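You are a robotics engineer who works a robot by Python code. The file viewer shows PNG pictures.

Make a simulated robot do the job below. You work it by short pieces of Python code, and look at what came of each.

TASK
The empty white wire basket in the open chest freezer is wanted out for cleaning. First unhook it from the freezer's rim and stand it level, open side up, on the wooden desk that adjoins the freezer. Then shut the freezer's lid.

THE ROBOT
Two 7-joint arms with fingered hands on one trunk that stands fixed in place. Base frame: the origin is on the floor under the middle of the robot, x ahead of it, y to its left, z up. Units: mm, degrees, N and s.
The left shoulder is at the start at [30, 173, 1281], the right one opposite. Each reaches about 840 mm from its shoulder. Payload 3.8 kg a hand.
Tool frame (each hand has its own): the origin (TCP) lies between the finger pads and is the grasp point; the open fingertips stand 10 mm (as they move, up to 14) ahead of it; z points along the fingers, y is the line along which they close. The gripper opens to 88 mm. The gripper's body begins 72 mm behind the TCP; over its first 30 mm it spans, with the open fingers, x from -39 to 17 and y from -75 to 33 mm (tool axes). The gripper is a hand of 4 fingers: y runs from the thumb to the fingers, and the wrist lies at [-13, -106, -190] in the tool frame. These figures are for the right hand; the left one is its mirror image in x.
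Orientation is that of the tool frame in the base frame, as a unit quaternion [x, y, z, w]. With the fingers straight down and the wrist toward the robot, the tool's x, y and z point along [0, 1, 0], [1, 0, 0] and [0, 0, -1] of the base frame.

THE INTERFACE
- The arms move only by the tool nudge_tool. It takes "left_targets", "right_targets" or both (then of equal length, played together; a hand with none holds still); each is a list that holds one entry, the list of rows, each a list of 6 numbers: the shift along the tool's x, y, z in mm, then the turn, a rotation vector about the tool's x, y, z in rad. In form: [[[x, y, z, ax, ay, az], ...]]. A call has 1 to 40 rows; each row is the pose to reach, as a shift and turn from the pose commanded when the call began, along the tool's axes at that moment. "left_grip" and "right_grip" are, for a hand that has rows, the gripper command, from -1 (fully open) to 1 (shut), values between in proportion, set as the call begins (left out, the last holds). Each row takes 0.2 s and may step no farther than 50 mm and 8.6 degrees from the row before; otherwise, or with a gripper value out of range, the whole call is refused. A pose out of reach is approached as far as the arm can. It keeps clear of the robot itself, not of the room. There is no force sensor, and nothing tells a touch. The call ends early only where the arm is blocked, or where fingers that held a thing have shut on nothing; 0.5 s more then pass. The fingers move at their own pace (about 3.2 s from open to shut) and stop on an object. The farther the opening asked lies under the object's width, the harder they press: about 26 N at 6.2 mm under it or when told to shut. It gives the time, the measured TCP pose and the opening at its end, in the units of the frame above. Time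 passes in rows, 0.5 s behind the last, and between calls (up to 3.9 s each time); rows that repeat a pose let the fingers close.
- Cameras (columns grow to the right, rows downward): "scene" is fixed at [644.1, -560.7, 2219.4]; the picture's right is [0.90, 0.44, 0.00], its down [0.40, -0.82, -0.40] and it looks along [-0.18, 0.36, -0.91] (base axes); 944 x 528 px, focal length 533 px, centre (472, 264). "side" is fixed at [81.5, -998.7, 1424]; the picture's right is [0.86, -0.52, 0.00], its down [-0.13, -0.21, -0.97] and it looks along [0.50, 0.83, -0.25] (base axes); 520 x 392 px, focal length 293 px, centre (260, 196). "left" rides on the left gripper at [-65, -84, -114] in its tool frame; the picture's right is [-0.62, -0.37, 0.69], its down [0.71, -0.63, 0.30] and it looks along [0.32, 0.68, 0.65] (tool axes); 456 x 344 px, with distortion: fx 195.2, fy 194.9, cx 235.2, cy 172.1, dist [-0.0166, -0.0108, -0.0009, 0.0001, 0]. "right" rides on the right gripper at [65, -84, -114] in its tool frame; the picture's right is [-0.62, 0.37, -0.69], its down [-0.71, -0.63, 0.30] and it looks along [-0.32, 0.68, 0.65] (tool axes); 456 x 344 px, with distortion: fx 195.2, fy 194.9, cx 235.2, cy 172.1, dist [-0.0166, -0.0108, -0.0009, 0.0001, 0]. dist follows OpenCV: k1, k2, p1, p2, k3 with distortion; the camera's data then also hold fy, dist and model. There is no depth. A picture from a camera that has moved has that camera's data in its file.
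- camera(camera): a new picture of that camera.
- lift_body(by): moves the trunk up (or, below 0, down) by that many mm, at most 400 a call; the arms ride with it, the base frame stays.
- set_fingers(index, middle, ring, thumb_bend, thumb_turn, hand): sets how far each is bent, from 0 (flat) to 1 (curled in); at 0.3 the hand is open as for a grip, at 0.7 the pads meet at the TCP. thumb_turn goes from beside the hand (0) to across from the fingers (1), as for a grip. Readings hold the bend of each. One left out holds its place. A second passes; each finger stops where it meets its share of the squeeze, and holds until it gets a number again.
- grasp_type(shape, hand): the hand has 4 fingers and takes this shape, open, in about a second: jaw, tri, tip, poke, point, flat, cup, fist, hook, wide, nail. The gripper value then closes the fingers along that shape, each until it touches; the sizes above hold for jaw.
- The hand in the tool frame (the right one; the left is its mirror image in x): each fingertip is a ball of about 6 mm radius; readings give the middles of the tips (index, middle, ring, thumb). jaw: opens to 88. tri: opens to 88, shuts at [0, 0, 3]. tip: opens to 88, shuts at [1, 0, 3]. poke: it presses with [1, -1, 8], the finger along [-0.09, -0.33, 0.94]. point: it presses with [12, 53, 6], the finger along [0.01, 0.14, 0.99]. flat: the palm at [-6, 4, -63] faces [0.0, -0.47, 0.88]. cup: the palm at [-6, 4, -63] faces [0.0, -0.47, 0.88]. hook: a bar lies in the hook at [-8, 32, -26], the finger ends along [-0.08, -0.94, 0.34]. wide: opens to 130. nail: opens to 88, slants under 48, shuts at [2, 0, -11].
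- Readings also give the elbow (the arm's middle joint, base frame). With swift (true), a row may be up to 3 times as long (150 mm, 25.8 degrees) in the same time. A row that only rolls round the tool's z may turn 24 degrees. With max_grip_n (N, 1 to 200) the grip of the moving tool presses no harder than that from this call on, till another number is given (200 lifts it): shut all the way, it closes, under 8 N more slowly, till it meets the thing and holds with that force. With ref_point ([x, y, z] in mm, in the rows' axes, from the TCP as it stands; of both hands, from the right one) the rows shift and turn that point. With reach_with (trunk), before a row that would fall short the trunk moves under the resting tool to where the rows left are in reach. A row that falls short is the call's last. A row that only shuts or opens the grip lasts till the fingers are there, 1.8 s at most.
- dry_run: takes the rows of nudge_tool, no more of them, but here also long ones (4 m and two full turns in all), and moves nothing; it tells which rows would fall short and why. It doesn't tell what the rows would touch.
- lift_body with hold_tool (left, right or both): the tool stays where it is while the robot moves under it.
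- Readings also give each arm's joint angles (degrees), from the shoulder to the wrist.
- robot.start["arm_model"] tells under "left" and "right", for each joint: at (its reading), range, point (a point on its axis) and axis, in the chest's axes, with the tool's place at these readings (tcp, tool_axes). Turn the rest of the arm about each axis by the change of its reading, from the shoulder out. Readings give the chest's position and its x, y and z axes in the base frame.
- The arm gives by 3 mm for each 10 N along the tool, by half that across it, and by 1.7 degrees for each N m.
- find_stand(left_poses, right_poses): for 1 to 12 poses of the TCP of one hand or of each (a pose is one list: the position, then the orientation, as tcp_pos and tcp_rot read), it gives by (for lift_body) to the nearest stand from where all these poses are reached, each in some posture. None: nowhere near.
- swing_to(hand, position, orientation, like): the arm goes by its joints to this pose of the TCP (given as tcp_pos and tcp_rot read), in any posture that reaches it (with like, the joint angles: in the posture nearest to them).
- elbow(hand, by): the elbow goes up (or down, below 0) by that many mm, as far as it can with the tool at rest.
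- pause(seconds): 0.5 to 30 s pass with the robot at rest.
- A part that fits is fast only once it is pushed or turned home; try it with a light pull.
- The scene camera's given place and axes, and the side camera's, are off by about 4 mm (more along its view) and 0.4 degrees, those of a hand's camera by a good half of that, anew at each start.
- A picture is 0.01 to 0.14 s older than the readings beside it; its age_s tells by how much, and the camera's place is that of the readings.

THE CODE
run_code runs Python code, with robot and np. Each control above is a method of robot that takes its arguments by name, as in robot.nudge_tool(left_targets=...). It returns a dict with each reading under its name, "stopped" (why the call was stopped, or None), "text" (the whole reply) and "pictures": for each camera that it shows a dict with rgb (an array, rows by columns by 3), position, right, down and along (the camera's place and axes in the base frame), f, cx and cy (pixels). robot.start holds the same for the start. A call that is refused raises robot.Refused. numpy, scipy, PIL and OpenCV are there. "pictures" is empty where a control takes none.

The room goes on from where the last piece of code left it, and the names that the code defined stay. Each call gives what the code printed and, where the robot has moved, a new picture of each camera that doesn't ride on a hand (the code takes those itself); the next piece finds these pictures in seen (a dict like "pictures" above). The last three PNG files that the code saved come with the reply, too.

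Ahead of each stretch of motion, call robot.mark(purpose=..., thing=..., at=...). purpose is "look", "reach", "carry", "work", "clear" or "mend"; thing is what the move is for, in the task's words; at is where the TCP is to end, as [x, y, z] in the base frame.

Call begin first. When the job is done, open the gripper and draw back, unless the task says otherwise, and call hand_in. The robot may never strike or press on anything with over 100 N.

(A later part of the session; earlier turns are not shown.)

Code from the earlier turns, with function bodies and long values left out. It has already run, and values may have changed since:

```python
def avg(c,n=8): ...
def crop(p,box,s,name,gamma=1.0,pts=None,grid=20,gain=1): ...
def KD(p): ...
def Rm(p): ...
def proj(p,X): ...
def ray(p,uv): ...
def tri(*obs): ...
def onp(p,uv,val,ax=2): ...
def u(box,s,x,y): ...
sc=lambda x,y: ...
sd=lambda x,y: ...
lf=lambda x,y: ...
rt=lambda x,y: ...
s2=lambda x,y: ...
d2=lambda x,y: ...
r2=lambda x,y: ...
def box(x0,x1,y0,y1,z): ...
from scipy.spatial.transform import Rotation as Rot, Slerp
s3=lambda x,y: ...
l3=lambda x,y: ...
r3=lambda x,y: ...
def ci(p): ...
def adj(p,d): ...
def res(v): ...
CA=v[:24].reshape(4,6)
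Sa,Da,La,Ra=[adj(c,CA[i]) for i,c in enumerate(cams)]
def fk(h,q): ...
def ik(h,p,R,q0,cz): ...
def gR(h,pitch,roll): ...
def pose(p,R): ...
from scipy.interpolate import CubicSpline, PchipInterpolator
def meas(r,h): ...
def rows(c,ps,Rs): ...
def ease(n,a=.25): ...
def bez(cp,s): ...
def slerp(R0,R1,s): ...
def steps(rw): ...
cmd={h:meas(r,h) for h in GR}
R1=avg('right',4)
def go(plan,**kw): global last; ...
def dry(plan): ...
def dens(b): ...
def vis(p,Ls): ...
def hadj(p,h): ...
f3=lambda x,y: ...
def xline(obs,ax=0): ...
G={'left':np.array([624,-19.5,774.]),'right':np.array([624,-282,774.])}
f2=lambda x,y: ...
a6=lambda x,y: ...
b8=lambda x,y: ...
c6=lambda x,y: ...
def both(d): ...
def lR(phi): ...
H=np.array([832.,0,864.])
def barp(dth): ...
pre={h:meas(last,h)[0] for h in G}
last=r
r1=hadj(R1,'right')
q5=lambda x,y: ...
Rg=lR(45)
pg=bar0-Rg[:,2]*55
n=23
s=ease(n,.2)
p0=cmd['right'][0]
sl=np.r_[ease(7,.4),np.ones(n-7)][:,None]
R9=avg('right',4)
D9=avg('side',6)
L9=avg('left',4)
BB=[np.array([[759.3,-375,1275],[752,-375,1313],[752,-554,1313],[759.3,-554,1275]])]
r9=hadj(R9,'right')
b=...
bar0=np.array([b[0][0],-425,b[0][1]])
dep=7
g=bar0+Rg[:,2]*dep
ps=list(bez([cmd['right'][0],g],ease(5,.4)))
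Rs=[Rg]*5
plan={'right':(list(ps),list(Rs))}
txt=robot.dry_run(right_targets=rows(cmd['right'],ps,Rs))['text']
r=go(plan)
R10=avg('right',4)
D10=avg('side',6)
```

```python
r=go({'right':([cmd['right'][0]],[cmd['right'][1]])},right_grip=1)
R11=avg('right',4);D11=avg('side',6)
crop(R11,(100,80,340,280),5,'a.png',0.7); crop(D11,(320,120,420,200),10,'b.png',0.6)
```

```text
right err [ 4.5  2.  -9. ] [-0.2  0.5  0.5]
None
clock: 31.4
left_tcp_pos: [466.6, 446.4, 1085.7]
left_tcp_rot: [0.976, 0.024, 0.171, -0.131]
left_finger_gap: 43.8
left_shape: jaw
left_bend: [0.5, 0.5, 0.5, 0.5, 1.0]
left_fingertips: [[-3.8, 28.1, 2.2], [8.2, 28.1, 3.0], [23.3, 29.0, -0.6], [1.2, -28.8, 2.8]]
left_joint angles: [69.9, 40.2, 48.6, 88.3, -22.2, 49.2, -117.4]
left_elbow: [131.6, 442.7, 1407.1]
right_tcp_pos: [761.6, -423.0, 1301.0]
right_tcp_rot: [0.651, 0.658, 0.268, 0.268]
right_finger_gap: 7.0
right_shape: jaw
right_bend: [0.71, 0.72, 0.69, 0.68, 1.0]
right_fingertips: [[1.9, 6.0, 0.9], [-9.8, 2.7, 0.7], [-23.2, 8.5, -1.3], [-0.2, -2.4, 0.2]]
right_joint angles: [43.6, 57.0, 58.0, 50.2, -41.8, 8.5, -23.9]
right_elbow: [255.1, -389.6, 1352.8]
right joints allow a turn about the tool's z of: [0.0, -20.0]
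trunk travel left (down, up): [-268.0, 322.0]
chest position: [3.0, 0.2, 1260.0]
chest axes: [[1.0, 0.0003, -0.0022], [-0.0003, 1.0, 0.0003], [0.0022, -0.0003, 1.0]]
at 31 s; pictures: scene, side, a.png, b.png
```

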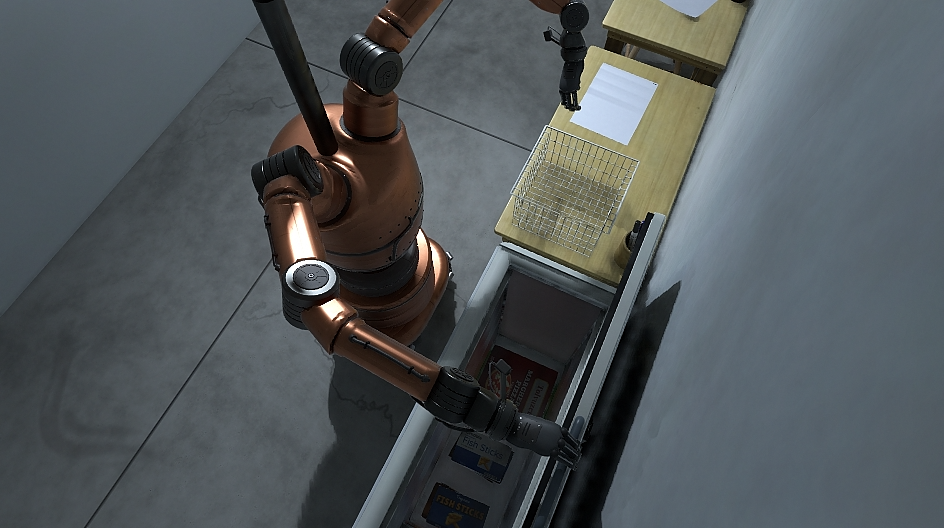

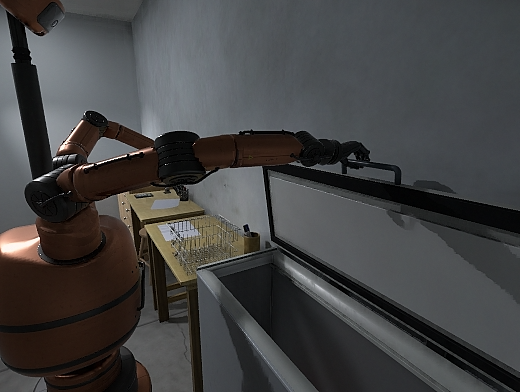

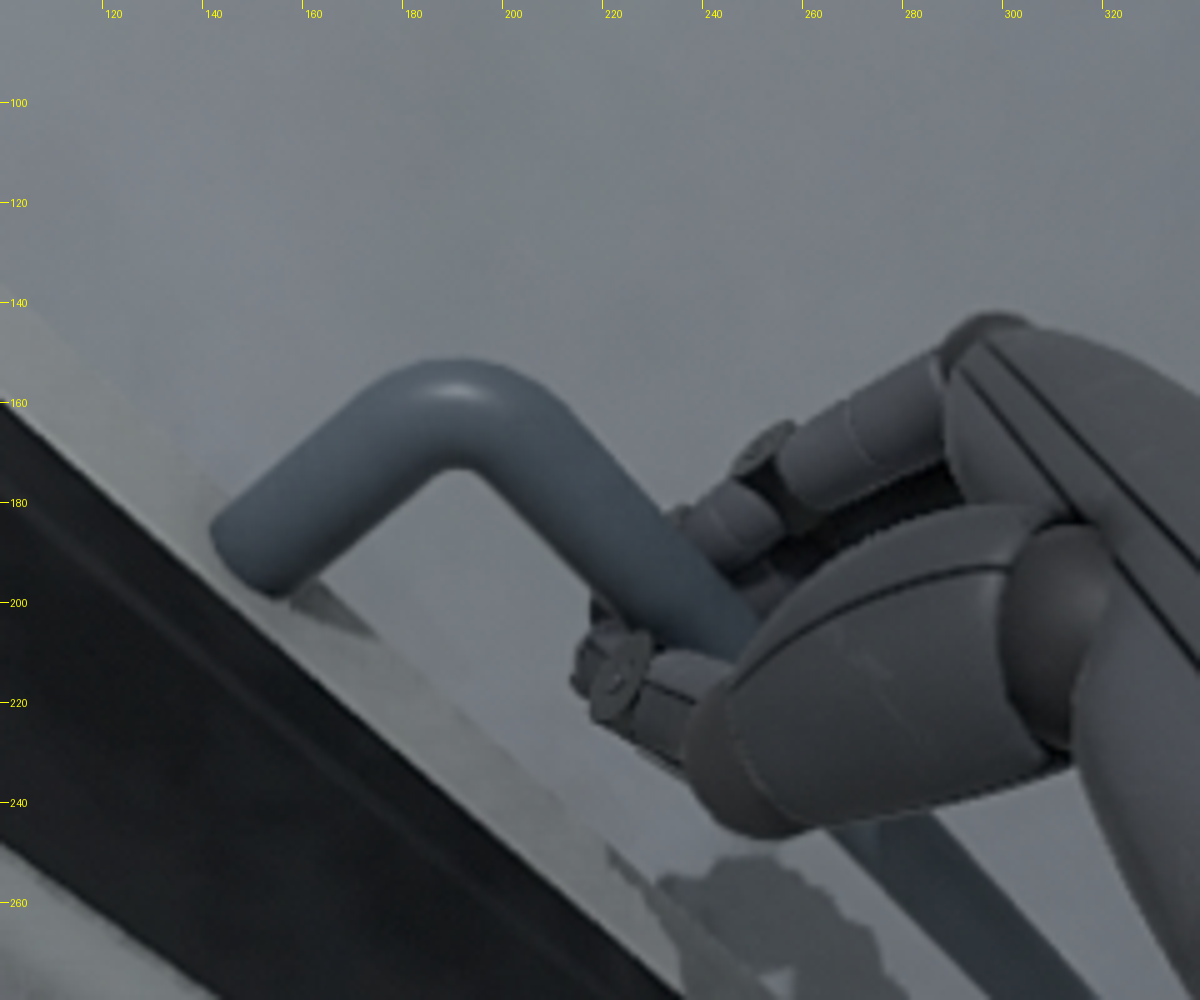

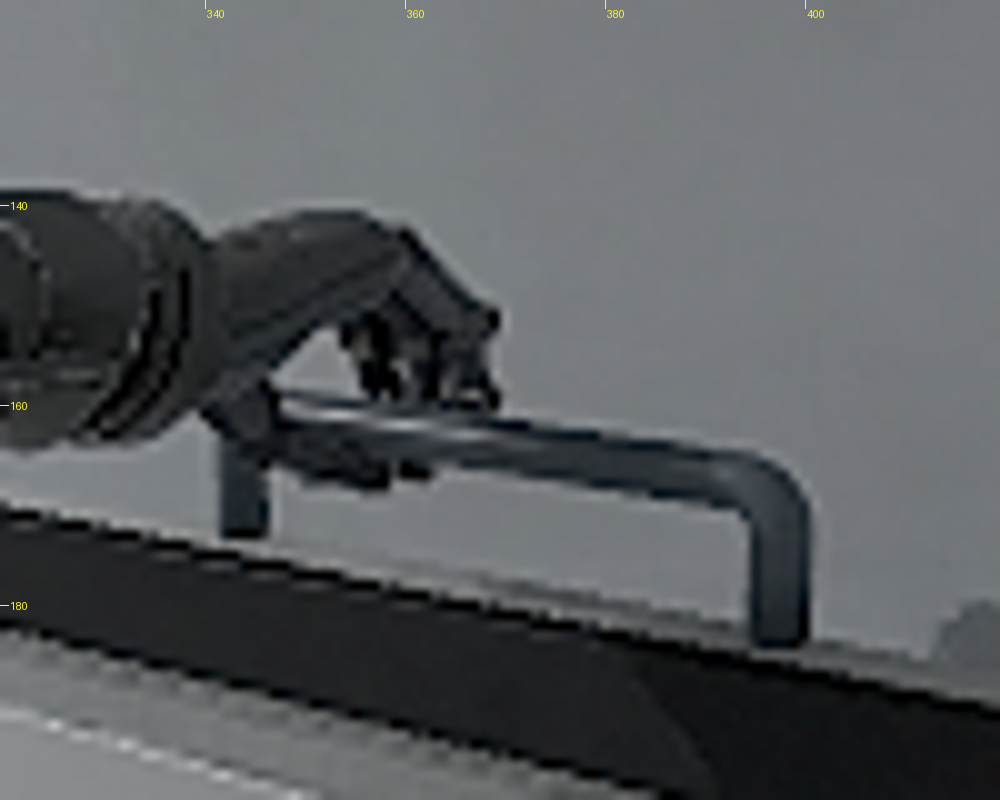

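```python
m=meas(last,'right'); print(m[1].T@(bar0-m[0]))
off0=Rg.T@(bar0-cmd['right'][0]); off1=np.array([0,3,-17.5])
def arc(ths,offs):
    ps=[];Rs=[]
    for t,o in zip(ths,offs):
        R_=lR(45+27*t/82); ps.append(barp(t)-R_@o); Rs.append(R_)
    return {'right':(ps,Rs)}
n=17; ths=50*ease(n,.25); offs=[off0+(off1-off0)*min(1,(i+1)/3) for i in range(n)]
full=arc(list(ths)+list(np.linspace(53,83,11)),offs+[off1]*11)
txt=robot.dry_run(right_targets=rows(cmd['right'],*full['right']))['text']; print(txt)
assert txt.startswith('every row is in reach')
robot.mark(purpose='work',thing="freezer's lid",at=[391,-425,847])
r=go(arc(ths,offs))
R12=avg('right',4);D12=avg('side',6);S12=avg('scene',4);L12=avg('left',4)
def lidm(t):
    Q=Rot.from_euler('y',-t,degrees=True)
    return [H+Q.apply(np.array(x,float)-H) for x in ([[759.3,-375,1275],[752.2,-375,1315],[752.2,-554,1315],[759.3,-554,1275]],[[792,70,884],[731,70,1276.5],[731,-1000,1276.5]])]
crop(hadj(R12,'right'),(0,0,456,344),2,'a.png',0.7,pts=vis(R12,lidm(50))); crop(adj(D12,CA[1]),(180,160,400,330),5,'b.png',0.6,pts=vis(D12,lidm(50))); crop(adj(S12,CA[0]),(400,180,680,528),3,'c.png',0.7,pts=vis(S12,lidm(50)))
```

```text
[ -1.96593667   3.03015695 -16.50827798]
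every row is in reach
right fingertips at the last pose, as now bent (base frame): [[393.0, -424.0, 836.0], [393.0, -436.0, 834.0], [392.0, -449.0, 839.0], [389.0, -426.0, 828.0]]
right err [ 5.2 -0.6 -3.9] [0.  0.4 0. ]
None
clock: 35.3
left_tcp_pos: [466.6, 446.3, 1085.7]
left_tcp_rot: [0.976, 0.024, 0.171, -0.131]
left_finger_gap: 43.8
left_shape: jaw
left_bend: [0.5, 0.5, 0.5, 0.5, 1.0]
left_fingertips: [[-3.8, 28.1, 2.2], [8.2, 28.1, 3.0], [23.3, 29.0, -0.6], [1.2, -28.8, 2.8]]
left_joint angles: [69.9, 40.2, 48.5, 88.3, -22.2, 49.2, -117.4]
left_elbow: [130.5, 442.7, 1409.5]
right_tcp_pos: [454.4, -425.6, 1077.8]
right_tcp_rot: [0.609, 0.609, 0.359, 0.359]
right_finger_gap: 0.0
right_shape: jaw
right_bend: [0.71, 0.72, 0.71, 0.7, 1.0]
right_fingertips: [[5.0, 4.4, 1.9], [-8.4, 0.2, 1.9], [-23.8, 4.2, -1.0], [-0.2, -2.3, 0.8]]
right_joint angles: [98.0, 63.4, 51.1, 118.1, -75.4, -52.7, -23.1]
right_elbow: [17.3, -497.6, 1276.1]
right joints allow a turn about the tool's z of: [360.0, -250.0]
trunk travel left (down, up): [-268.0, 322.0]
chest position: [2.8, 0.2, 1260.3]
chest axes: [[1.0, 0.0, -0.0021], [0.0, 1.0, 0.0003], [0.0021, -0.0003, 1.0]]
at 35 s; pictures: scene, side, a.png, b.png, c.png
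```

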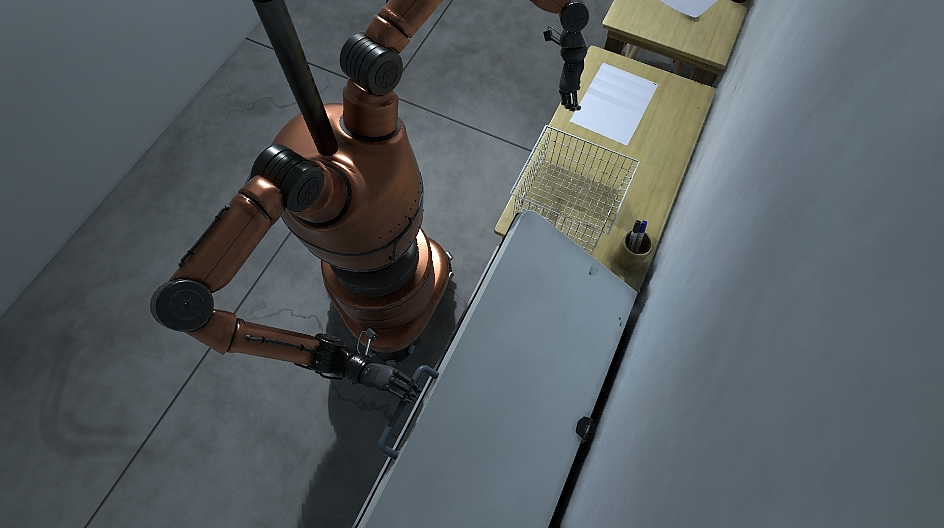

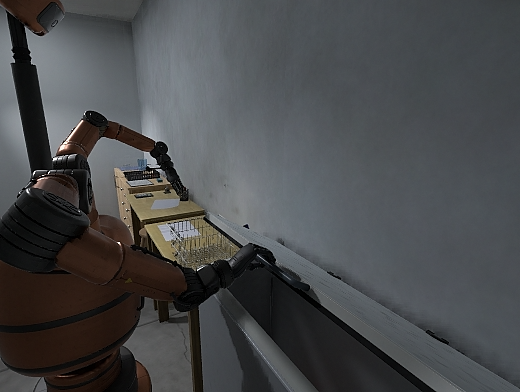

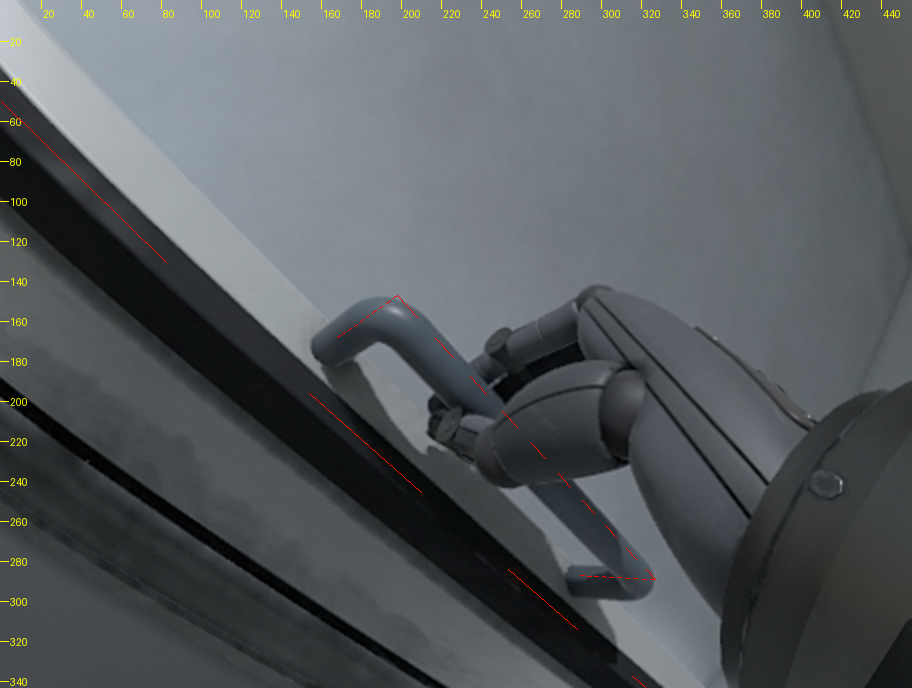

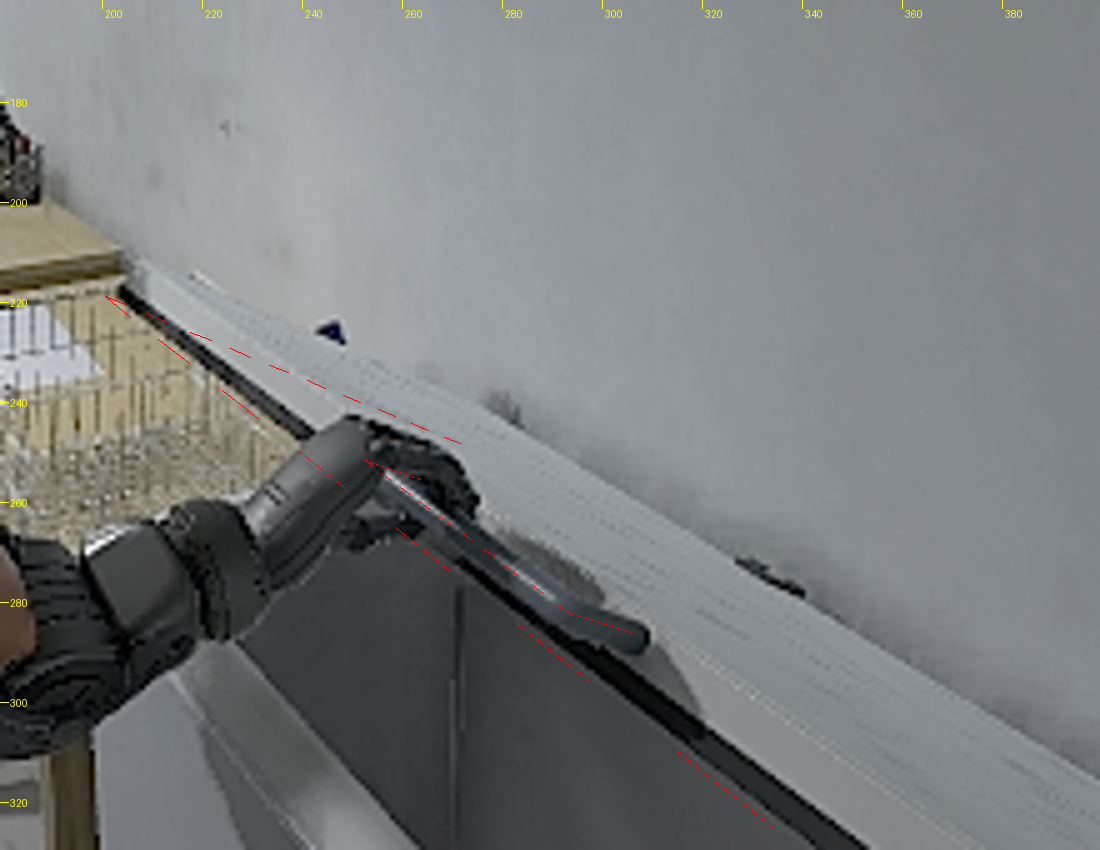

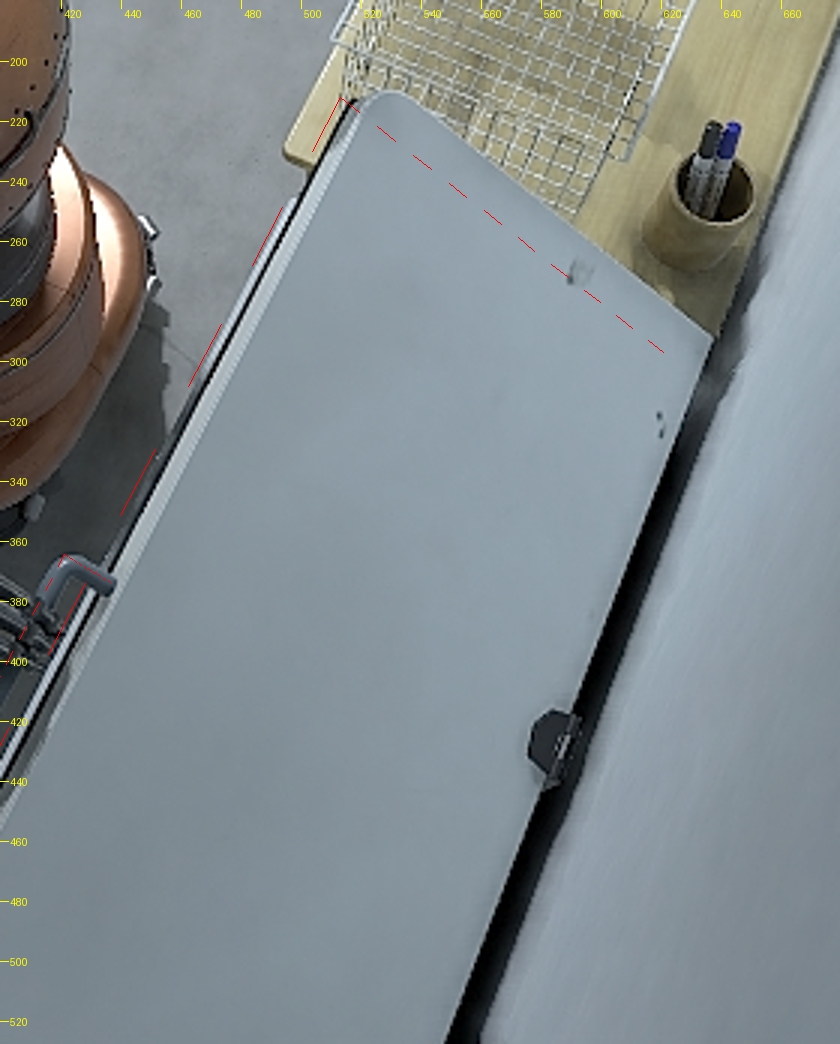

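```python
r12=hadj(R12,'right'); e5=lambda x,y:(Da,u((180,160),5,x,y)); g3=lambda x,y:(Sa,u((400,180),3,x,y))
b1=xline([(r12,f2(440,362)),(r12,f2(480,400)),(r12,f2(580,512)),e5(500,565),e5(540,594),g3(48,596)],1); print('bar',b1)
gk=xline([(r12,f2(5,132)),(r12,f2(200,312)),e5(118,293),e5(815,845),g3(350,103),g3(200,377)],1); print('gasket',gk)
print('foot',tri((r12,f2(322,352)),g3(110,587)),tri((r12,f2(573,582)),e5(640,639)))
m=meas(last,'right'); print('bar in tool',m[1].T@(np.array([b1[0][0],-425,b1[0][1]])-m[0]))
print('hinge',tri(g3(565,745),e5(775,578)))
print('back top edge',[onp(Sa,g3(*q)[1],865) for q in [(712,338),(445,1040)]])
print('freezer front',[onp(Sa,sc(*q)[1],820) for q in [(385,130),(5,862)]],xline([(Sa,sc(385,130)[1]),(Sa,sc(5,862)[1]),(Da,sd(140,435)[1]),(Da,sd(535,925)[1]),(La,lf(900,955)[1]),(Ra,rt(200,1040)[1])],1))
print('radius now',np.linalg.norm(b1[0]-H[[0,2]]),'start',np.linalg.norm((bar0-H)[[0,2]]),barp(50),barp(81.2))
```

```text
bar (array([ 437.6, 1089.2]), array([-0.4,  0.9, -0.2, -0.4, -0. ,  0.4]))
gasket (array([ 459.2, 1049. ]), array([-2.7, -1.8,  4.8,  0.7,  0.7, -4.1]))
foot (array([ 470.5, -375.8, 1064.5]), [0.8, 0.8]) (array([ 474. , -555.5, 1068. ]), [0.8, 0.8])
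bar in tool [  0.6          1.83924908 -20.21922755]
hinge (array([ 831.5, -296.5,  870.7]), [0.1, 0.1])
back top edge [array([823.2,  94. , 865. ]), array([ 828.6, -537.2,  865. ])]
freezer front [array([415.6,  73.3, 820. ]), array([ 417.3, -393.8,  820. ])] (array([419.3, 830.4]), array([-2. , -0.2, -2.3,  0.9,  0.9,  2.5]))
radius now 454.16560856145855 start 457.90703204908317 [ 435.29610934 -425.         1092.70258665] [ 374.19955307 -425.          854.12068874]
at 35 s; pictures: none, as the robot has not moved
```

```python
n=16; t=np.arange(1,n+1)/n
sfun=PchipInterpolator([0,.0625,.125,.25,.5,.7,.85,1],[0,.03,.10,.31,.70,.89,.965,1])
ths=50+31.9*sfun(t); ps=[];Rs=[]
for i,th in enumerate(ths):
    k=min(1,(i+1)/3); rad=457.9+k*(454.2-2*(th-50)/32-457.9)
    b=barp(th); v_=b-H; v_[1]=0; b=H+v_*rad/457.9+[0,-425,0]
    R_=lR(45+27*th/82); ps.append(b-R_@(off1+k*(np.array([0,2,-21])-off1))); Rs.append(R_)
print(np.round(ps))
plan={'right':(ps,Rs)}
txt=robot.dry_run(right_targets=rows(cmd['right'],*plan['right']))['text']; print(txt)
assert txt.startswith('every row is in reach')
robot.mark(purpose='work',thing="freezer's lid",at=[float(x) for x in ps[-1].round()])
r=go(plan)
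R13=avg('right',4);D13=avg('side',6);L13=avg('left',4)
crop(R13,(0,0,456,344),3,'a.png',0.7); crop(D13,(180,220,400,392),6,'b.png',0.6); crop(L13,(100,0,340,200),5,'c.png',0.8)
```

```text
[[ 448. -425. 1074.]
 [ 442. -425. 1058.]
 [ 434. -425. 1034.]
 [ 424. -425. 1009.]
 [ 416. -425.  984.]
 [ 410. -425.  959.]
 [ 405. -425.  935.]
 [ 402. -425.  915.]
 [ 400. -425.  897.]
 [ 399. -425.  882.]
 [ 399. -425.  870.]
 [ 399. -425.  860.]
 [ 399. -425.  852.]
 [ 399. -425.  847.]
 [ 399. -425.  843.]
 [ 399. -425.  840.]]
every row is in reach
right fingertips at the last pose, as now bent (base frame): [[403.0, -421.0, 843.0], [401.0, -435.0, 839.0], [400.0, -449.0, 844.0], [400.0, -426.0, 837.0]]
right err [ 1.7 -0.5  2.6] [ 0.  -0.3  0.5]
None
clock: 38.9
left_tcp_pos: [463.3, 446.2, 1086.8]
left_tcp_rot: [0.976, 0.024, 0.172, -0.13]
left_finger_gap: 43.8
left_shape: jaw
left_bend: [0.5, 0.5, 0.5, 0.5, 1.0]
left_fingertips: [[-3.8, 28.1, 2.2], [8.2, 28.1, 3.0], [23.3, 29.0, -0.6], [1.2, -28.8, 2.8]]
left_joint angles: [69.9, 40.3, 48.5, 88.3, -22.2, 49.2, -117.4]
left_elbow: [130.5, 442.7, 1409.5]
right_tcp_pos: [401.1, -425.5, 842.9]
right_tcp_rot: [0.569, 0.574, 0.419, 0.415]
right_finger_gap: 0.0
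right_shape: jaw
right_bend: [0.71, 0.73, 0.72, 0.73, 1.0]
right_fingertips: [[5.0, 4.4, 1.9], [-10.1, -2.6, 1.7], [-23.1, 0.6, -1.0], [0.6, 0.1, -0.1]]
right_joint angles: [90.5, 102.0, 33.0, 67.7, -106.8, -79.1, -4.7]
right_elbow: [46.9, -430.1, 1064.8]
right joints allow a turn about the tool's z of: [300.0, -190.0]
trunk travel left (down, up): [-268.0, 322.0]
chest position: [0.4, 0.4, 1261.8]
chest axes: [[1.0, 0.0001, -0.0006], [-0.0001, 1.0, -0.0006], [0.0006, 0.0006, 1.0]]
at 39 s; pictures: scene, side, a.png, b.png, c.png
```

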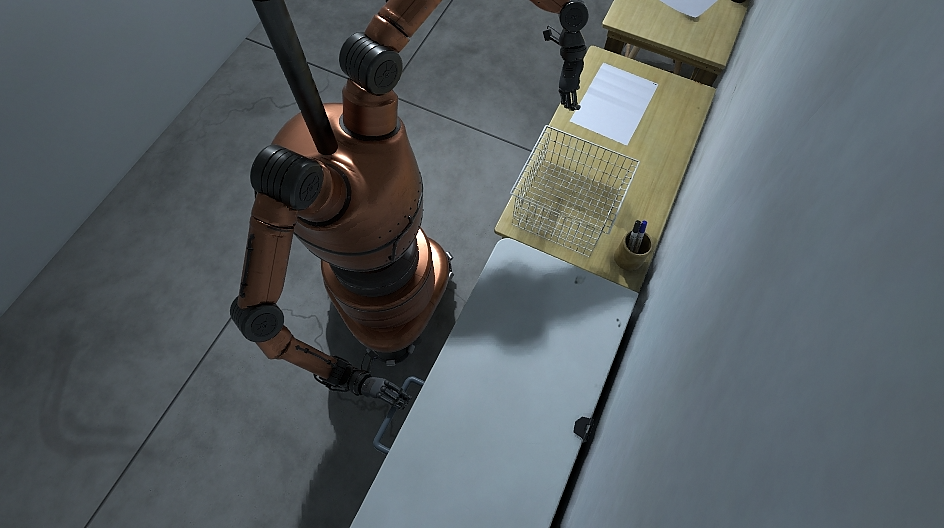

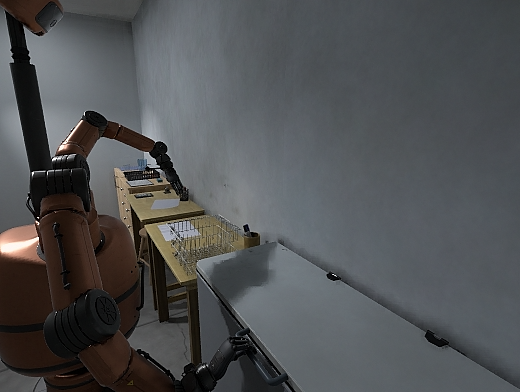

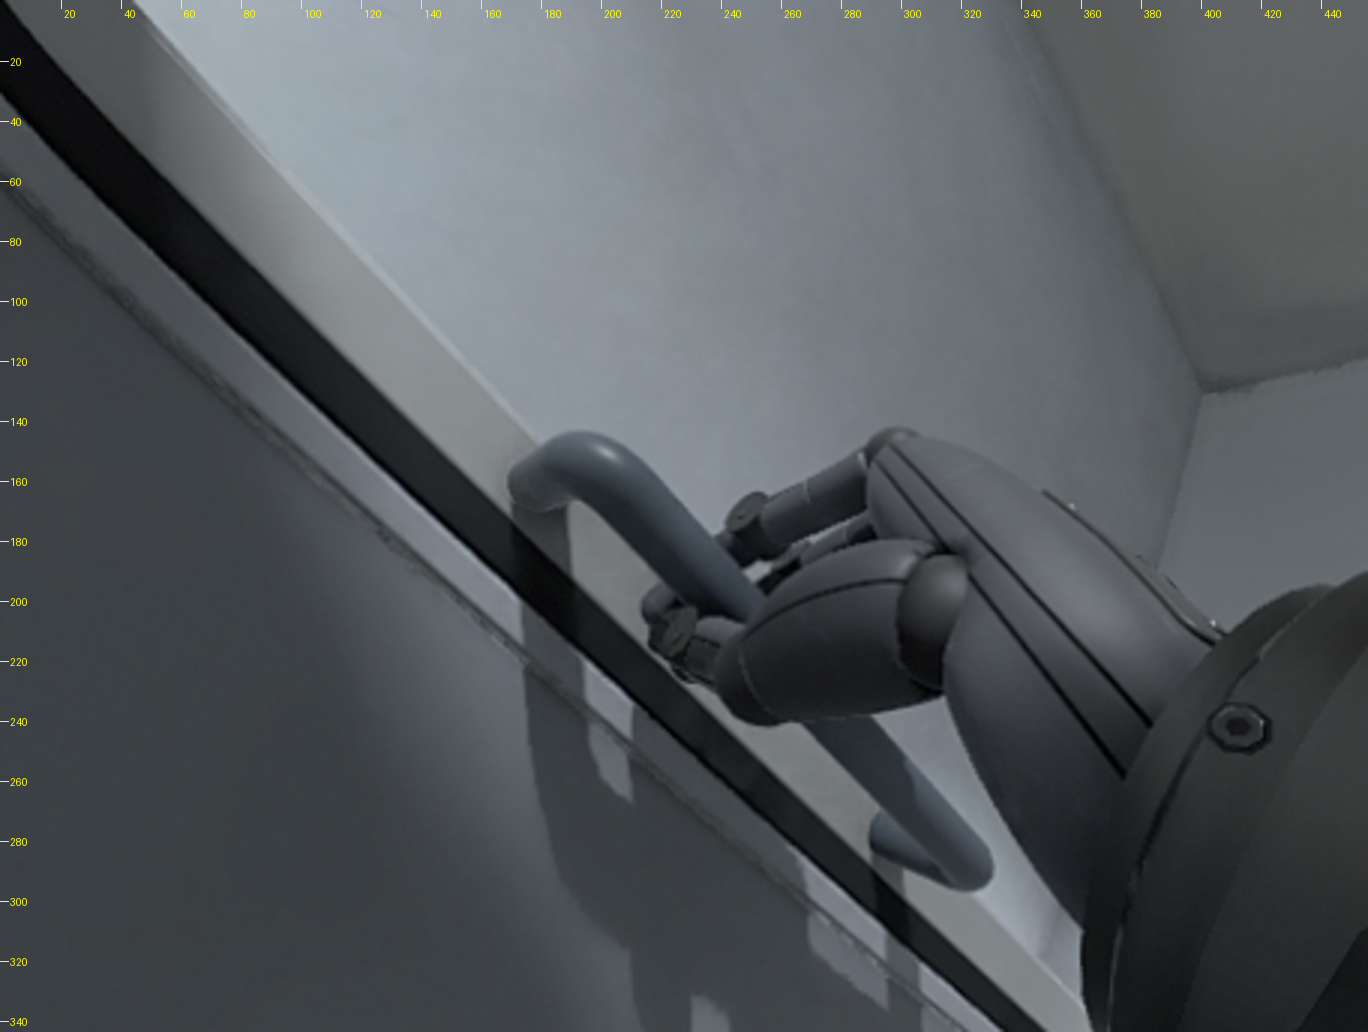

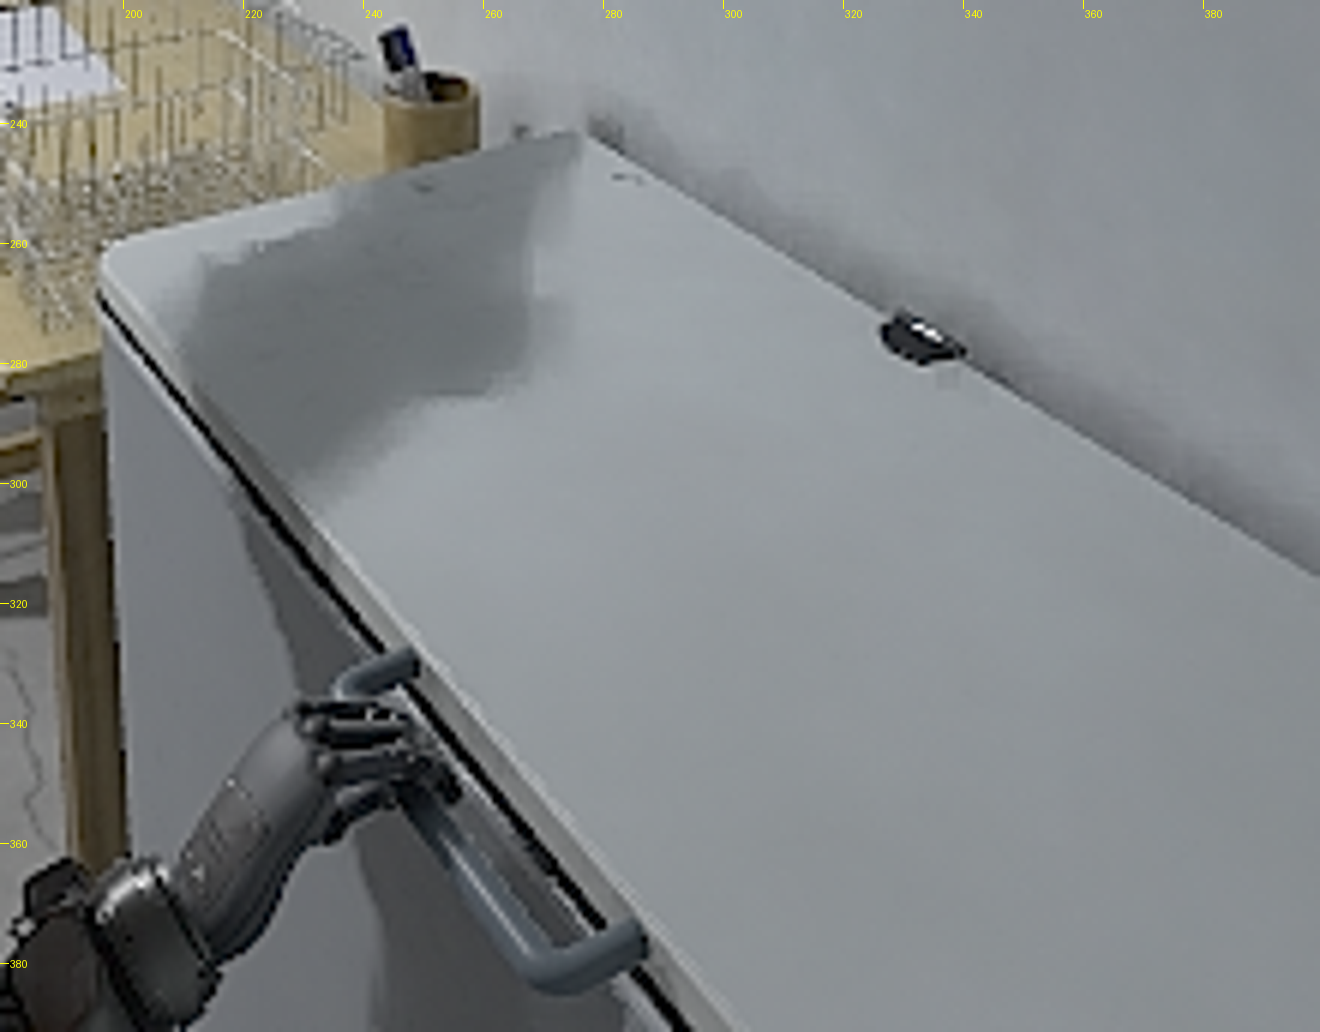

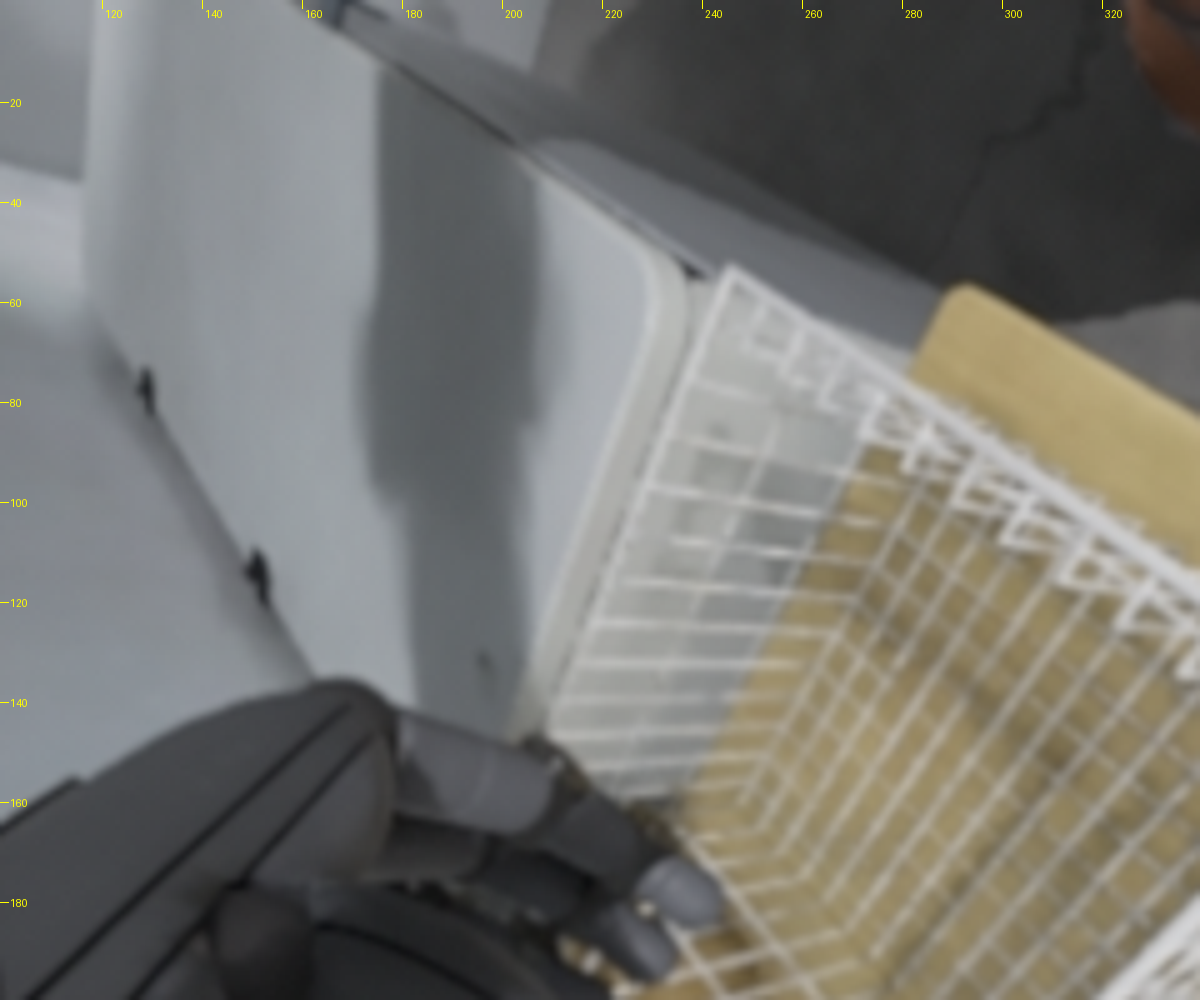

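```python
p0,R0=cmd['right']; z=R0[:,2]
a=[p0+[0,0,2]-z*k for k in (0,0.5,2,3.5,5,7,9)]
end=np.array([290,-450,940.])
b=list(bez([a[-1],a[-1]-z*75,end],ease(7,.35)))
plan={'right':(a+b,[R0]*14)}
txt=robot.dry_run(right_targets=rows(cmd['right'],*plan['right']))['text']; print(txt,steps(rows(cmd['right'],*plan['right'])))
assert txt.startswith('every row is in reach')
robot.mark(purpose='clear',thing="freezer's lid",at=[290,-450,940])
r=go(plan,right_grip=-1)
R14=avg('right',4);D14=avg('side',6);L14=avg('left',4);S14=avg('scene',4)
crop(R14,(0,0,456,344),2,'a.png',0.7); crop(D14,(140,190,400,392),5,'b.png',0.6); crop(S14,(480,50,720,300),5,'c.png',0.9)
```

```text
every row is in reach
right fingertips at the last pose, as now bent (base frame): [[293.0, -447.0, 943.0], [291.0, -462.0, 937.0], [290.0, -475.0, 941.0], [290.0, -452.0, 939.0]] (np.float64(32.0), np.float64(0.0))
right err [ 0.9 -2.4 -0.2] [-0.2  0.   0.4]
None
clock: 42.7
left_tcp_pos: [462.7, 446.4, 1086.9]
left_tcp_rot: [0.976, 0.022, 0.173, -0.132]
left_finger_gap: 43.8
left_shape: jaw
left_bend: [0.5, 0.5, 0.5, 0.5, 1.0]
left_fingertips: [[-3.8, 28.1, 2.2], [8.2, 28.1, 3.0], [23.3, 29.0, -0.6], [1.2, -28.8, 2.8]]
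left_joint angles: [69.9, 40.2, 48.5, 88.3, -22.2, 49.2, -117.4]
left_elbow: [130.5, 442.7, 1409.5]
right_tcp_pos: [290.9, -452.4, 939.8]
right_tcp_rot: [0.57, 0.575, 0.416, 0.415]
right_finger_gap: 87.4
right_shape: jaw
right_bend: [0.31, 0.3, 0.3, 0.33, 0.97]
right_fingertips: [[6.1, 48.9, 3.2], [-10.5, 48.9, 3.1], [-24.6, 50.5, 0.0], [-0.3, -50.2, 1.4]]
right_joint angles: [107.9, 81.7, 30.0, 95.9, -110.2, -81.0, -7.7]
right_elbow: [-52.1, -473.8, 1169.0]
right joints allow a turn about the tool's z of: [360.0, -200.0]
trunk travel left (down, up): [-268.0, 322.0]
chest position: [0.3, -0.3, 1260.3]
chest axes: [[1.0, 0.0, -0.0002], [0.0, 1.0, 0.0], [0.0002, 0.0, 1.0]]
at 43 s; pictures: scene, side, a.png, b.png, c.png
```

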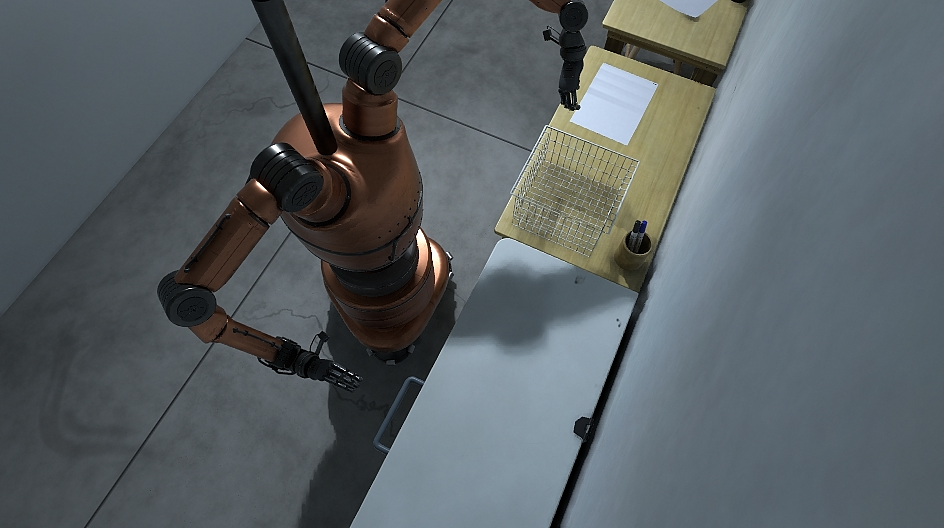

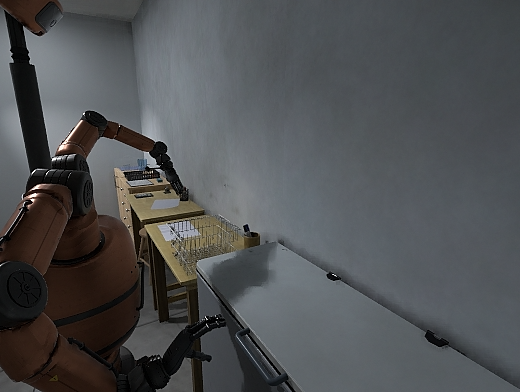

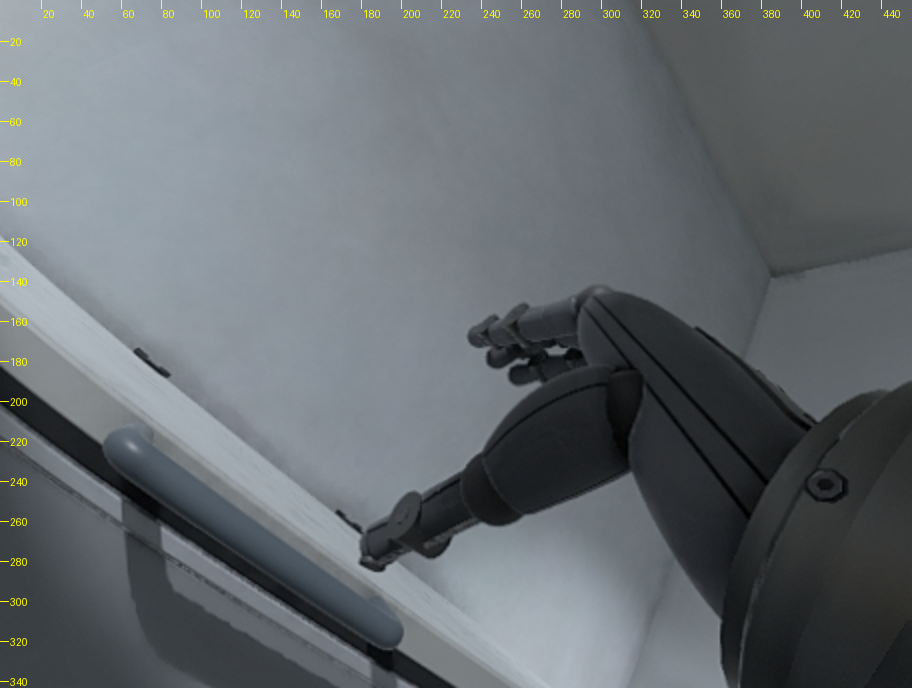

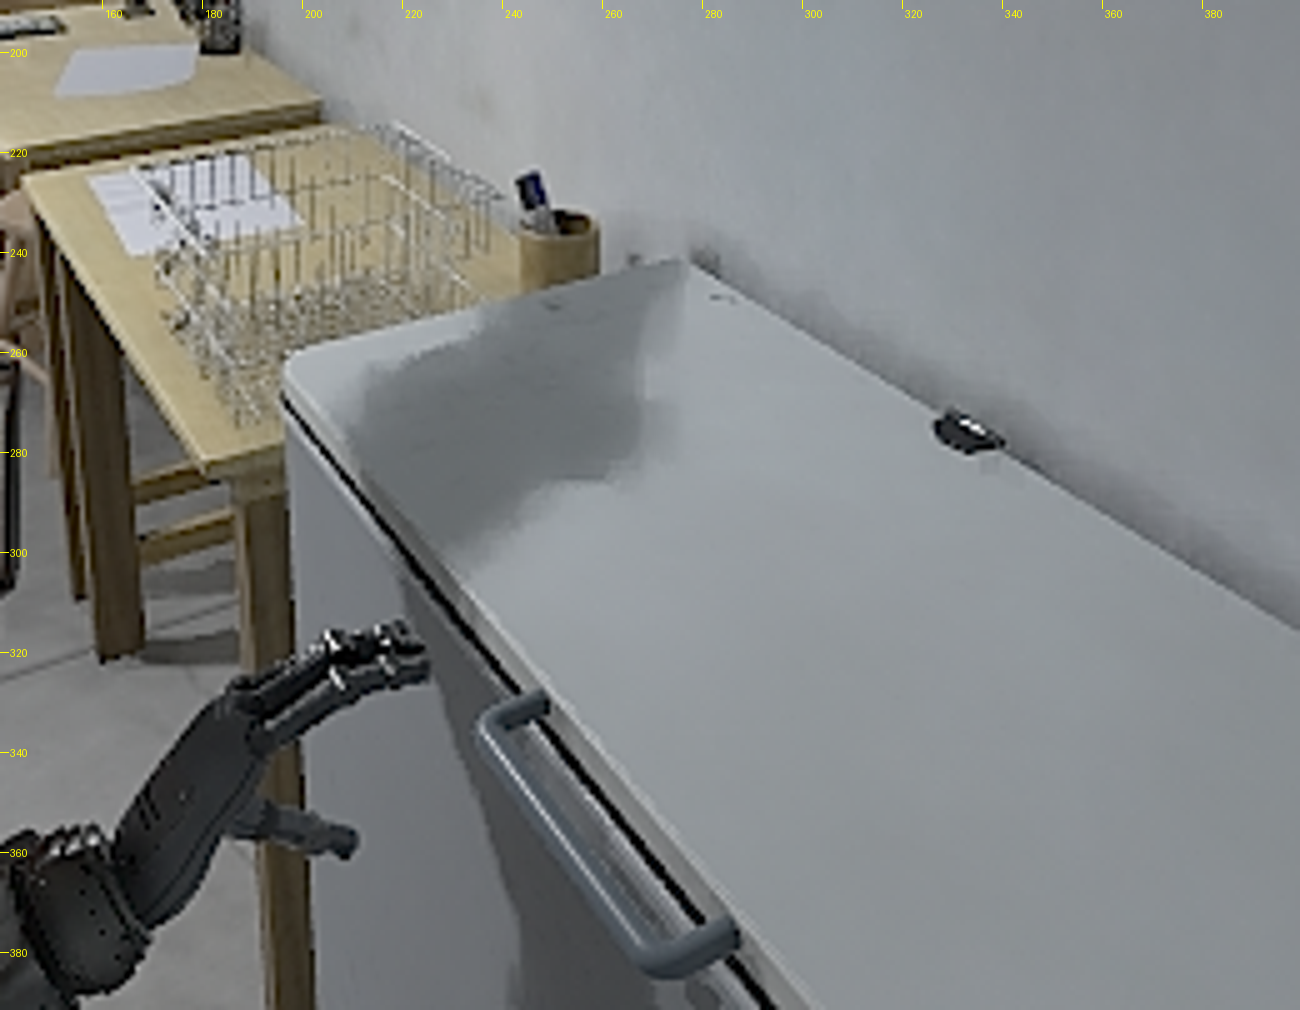

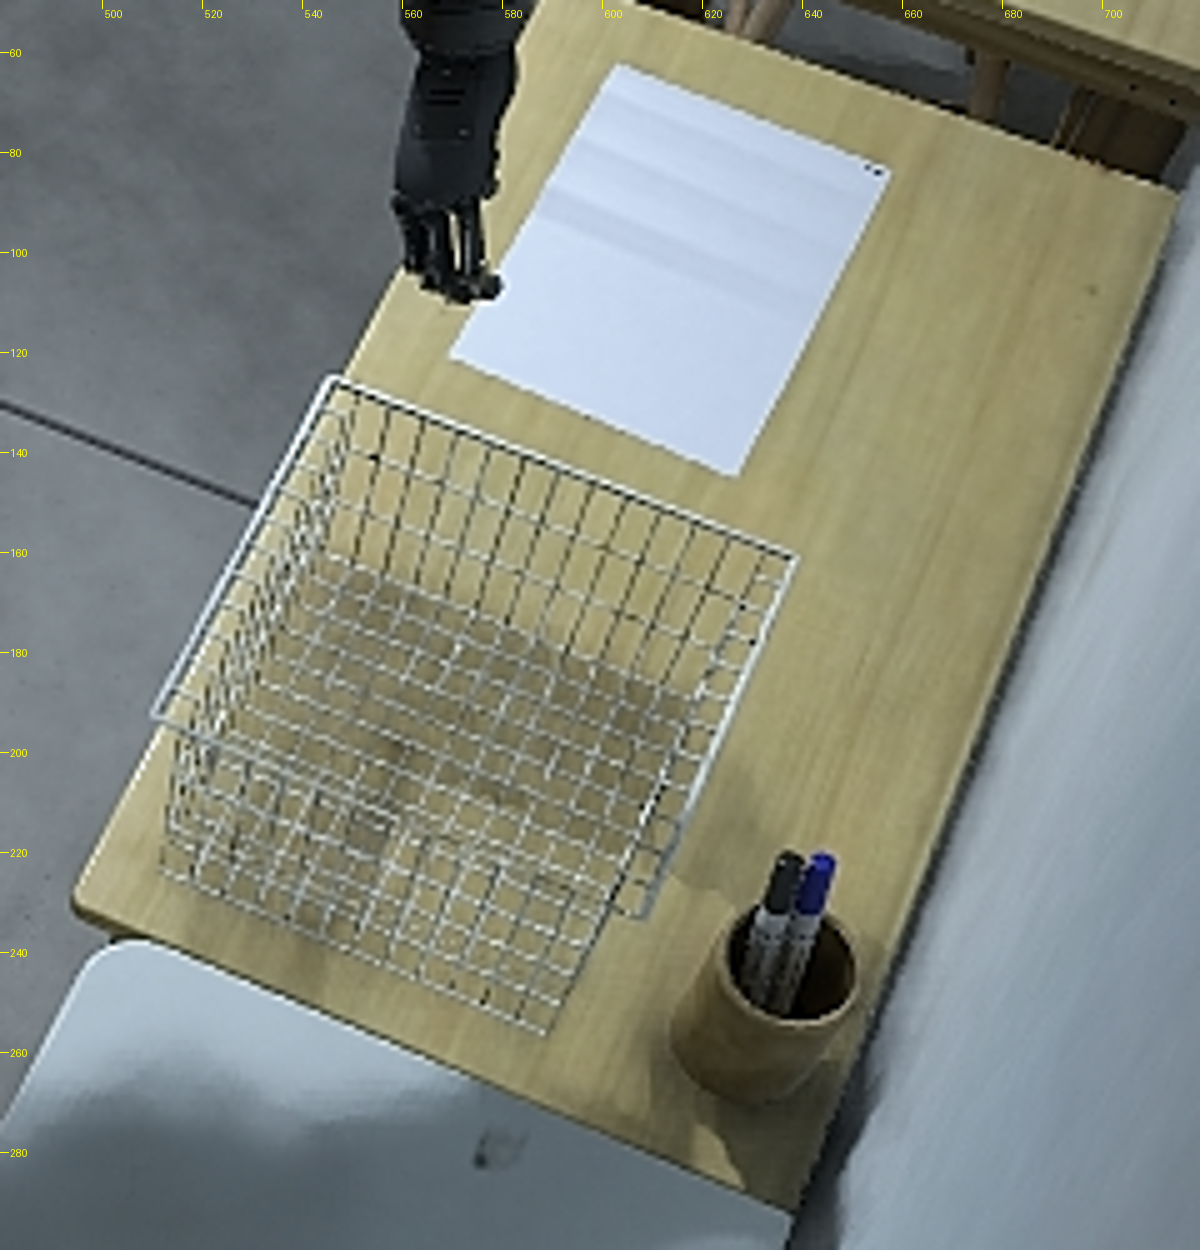

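Request:
hand_in()

```text
Handed in.
```

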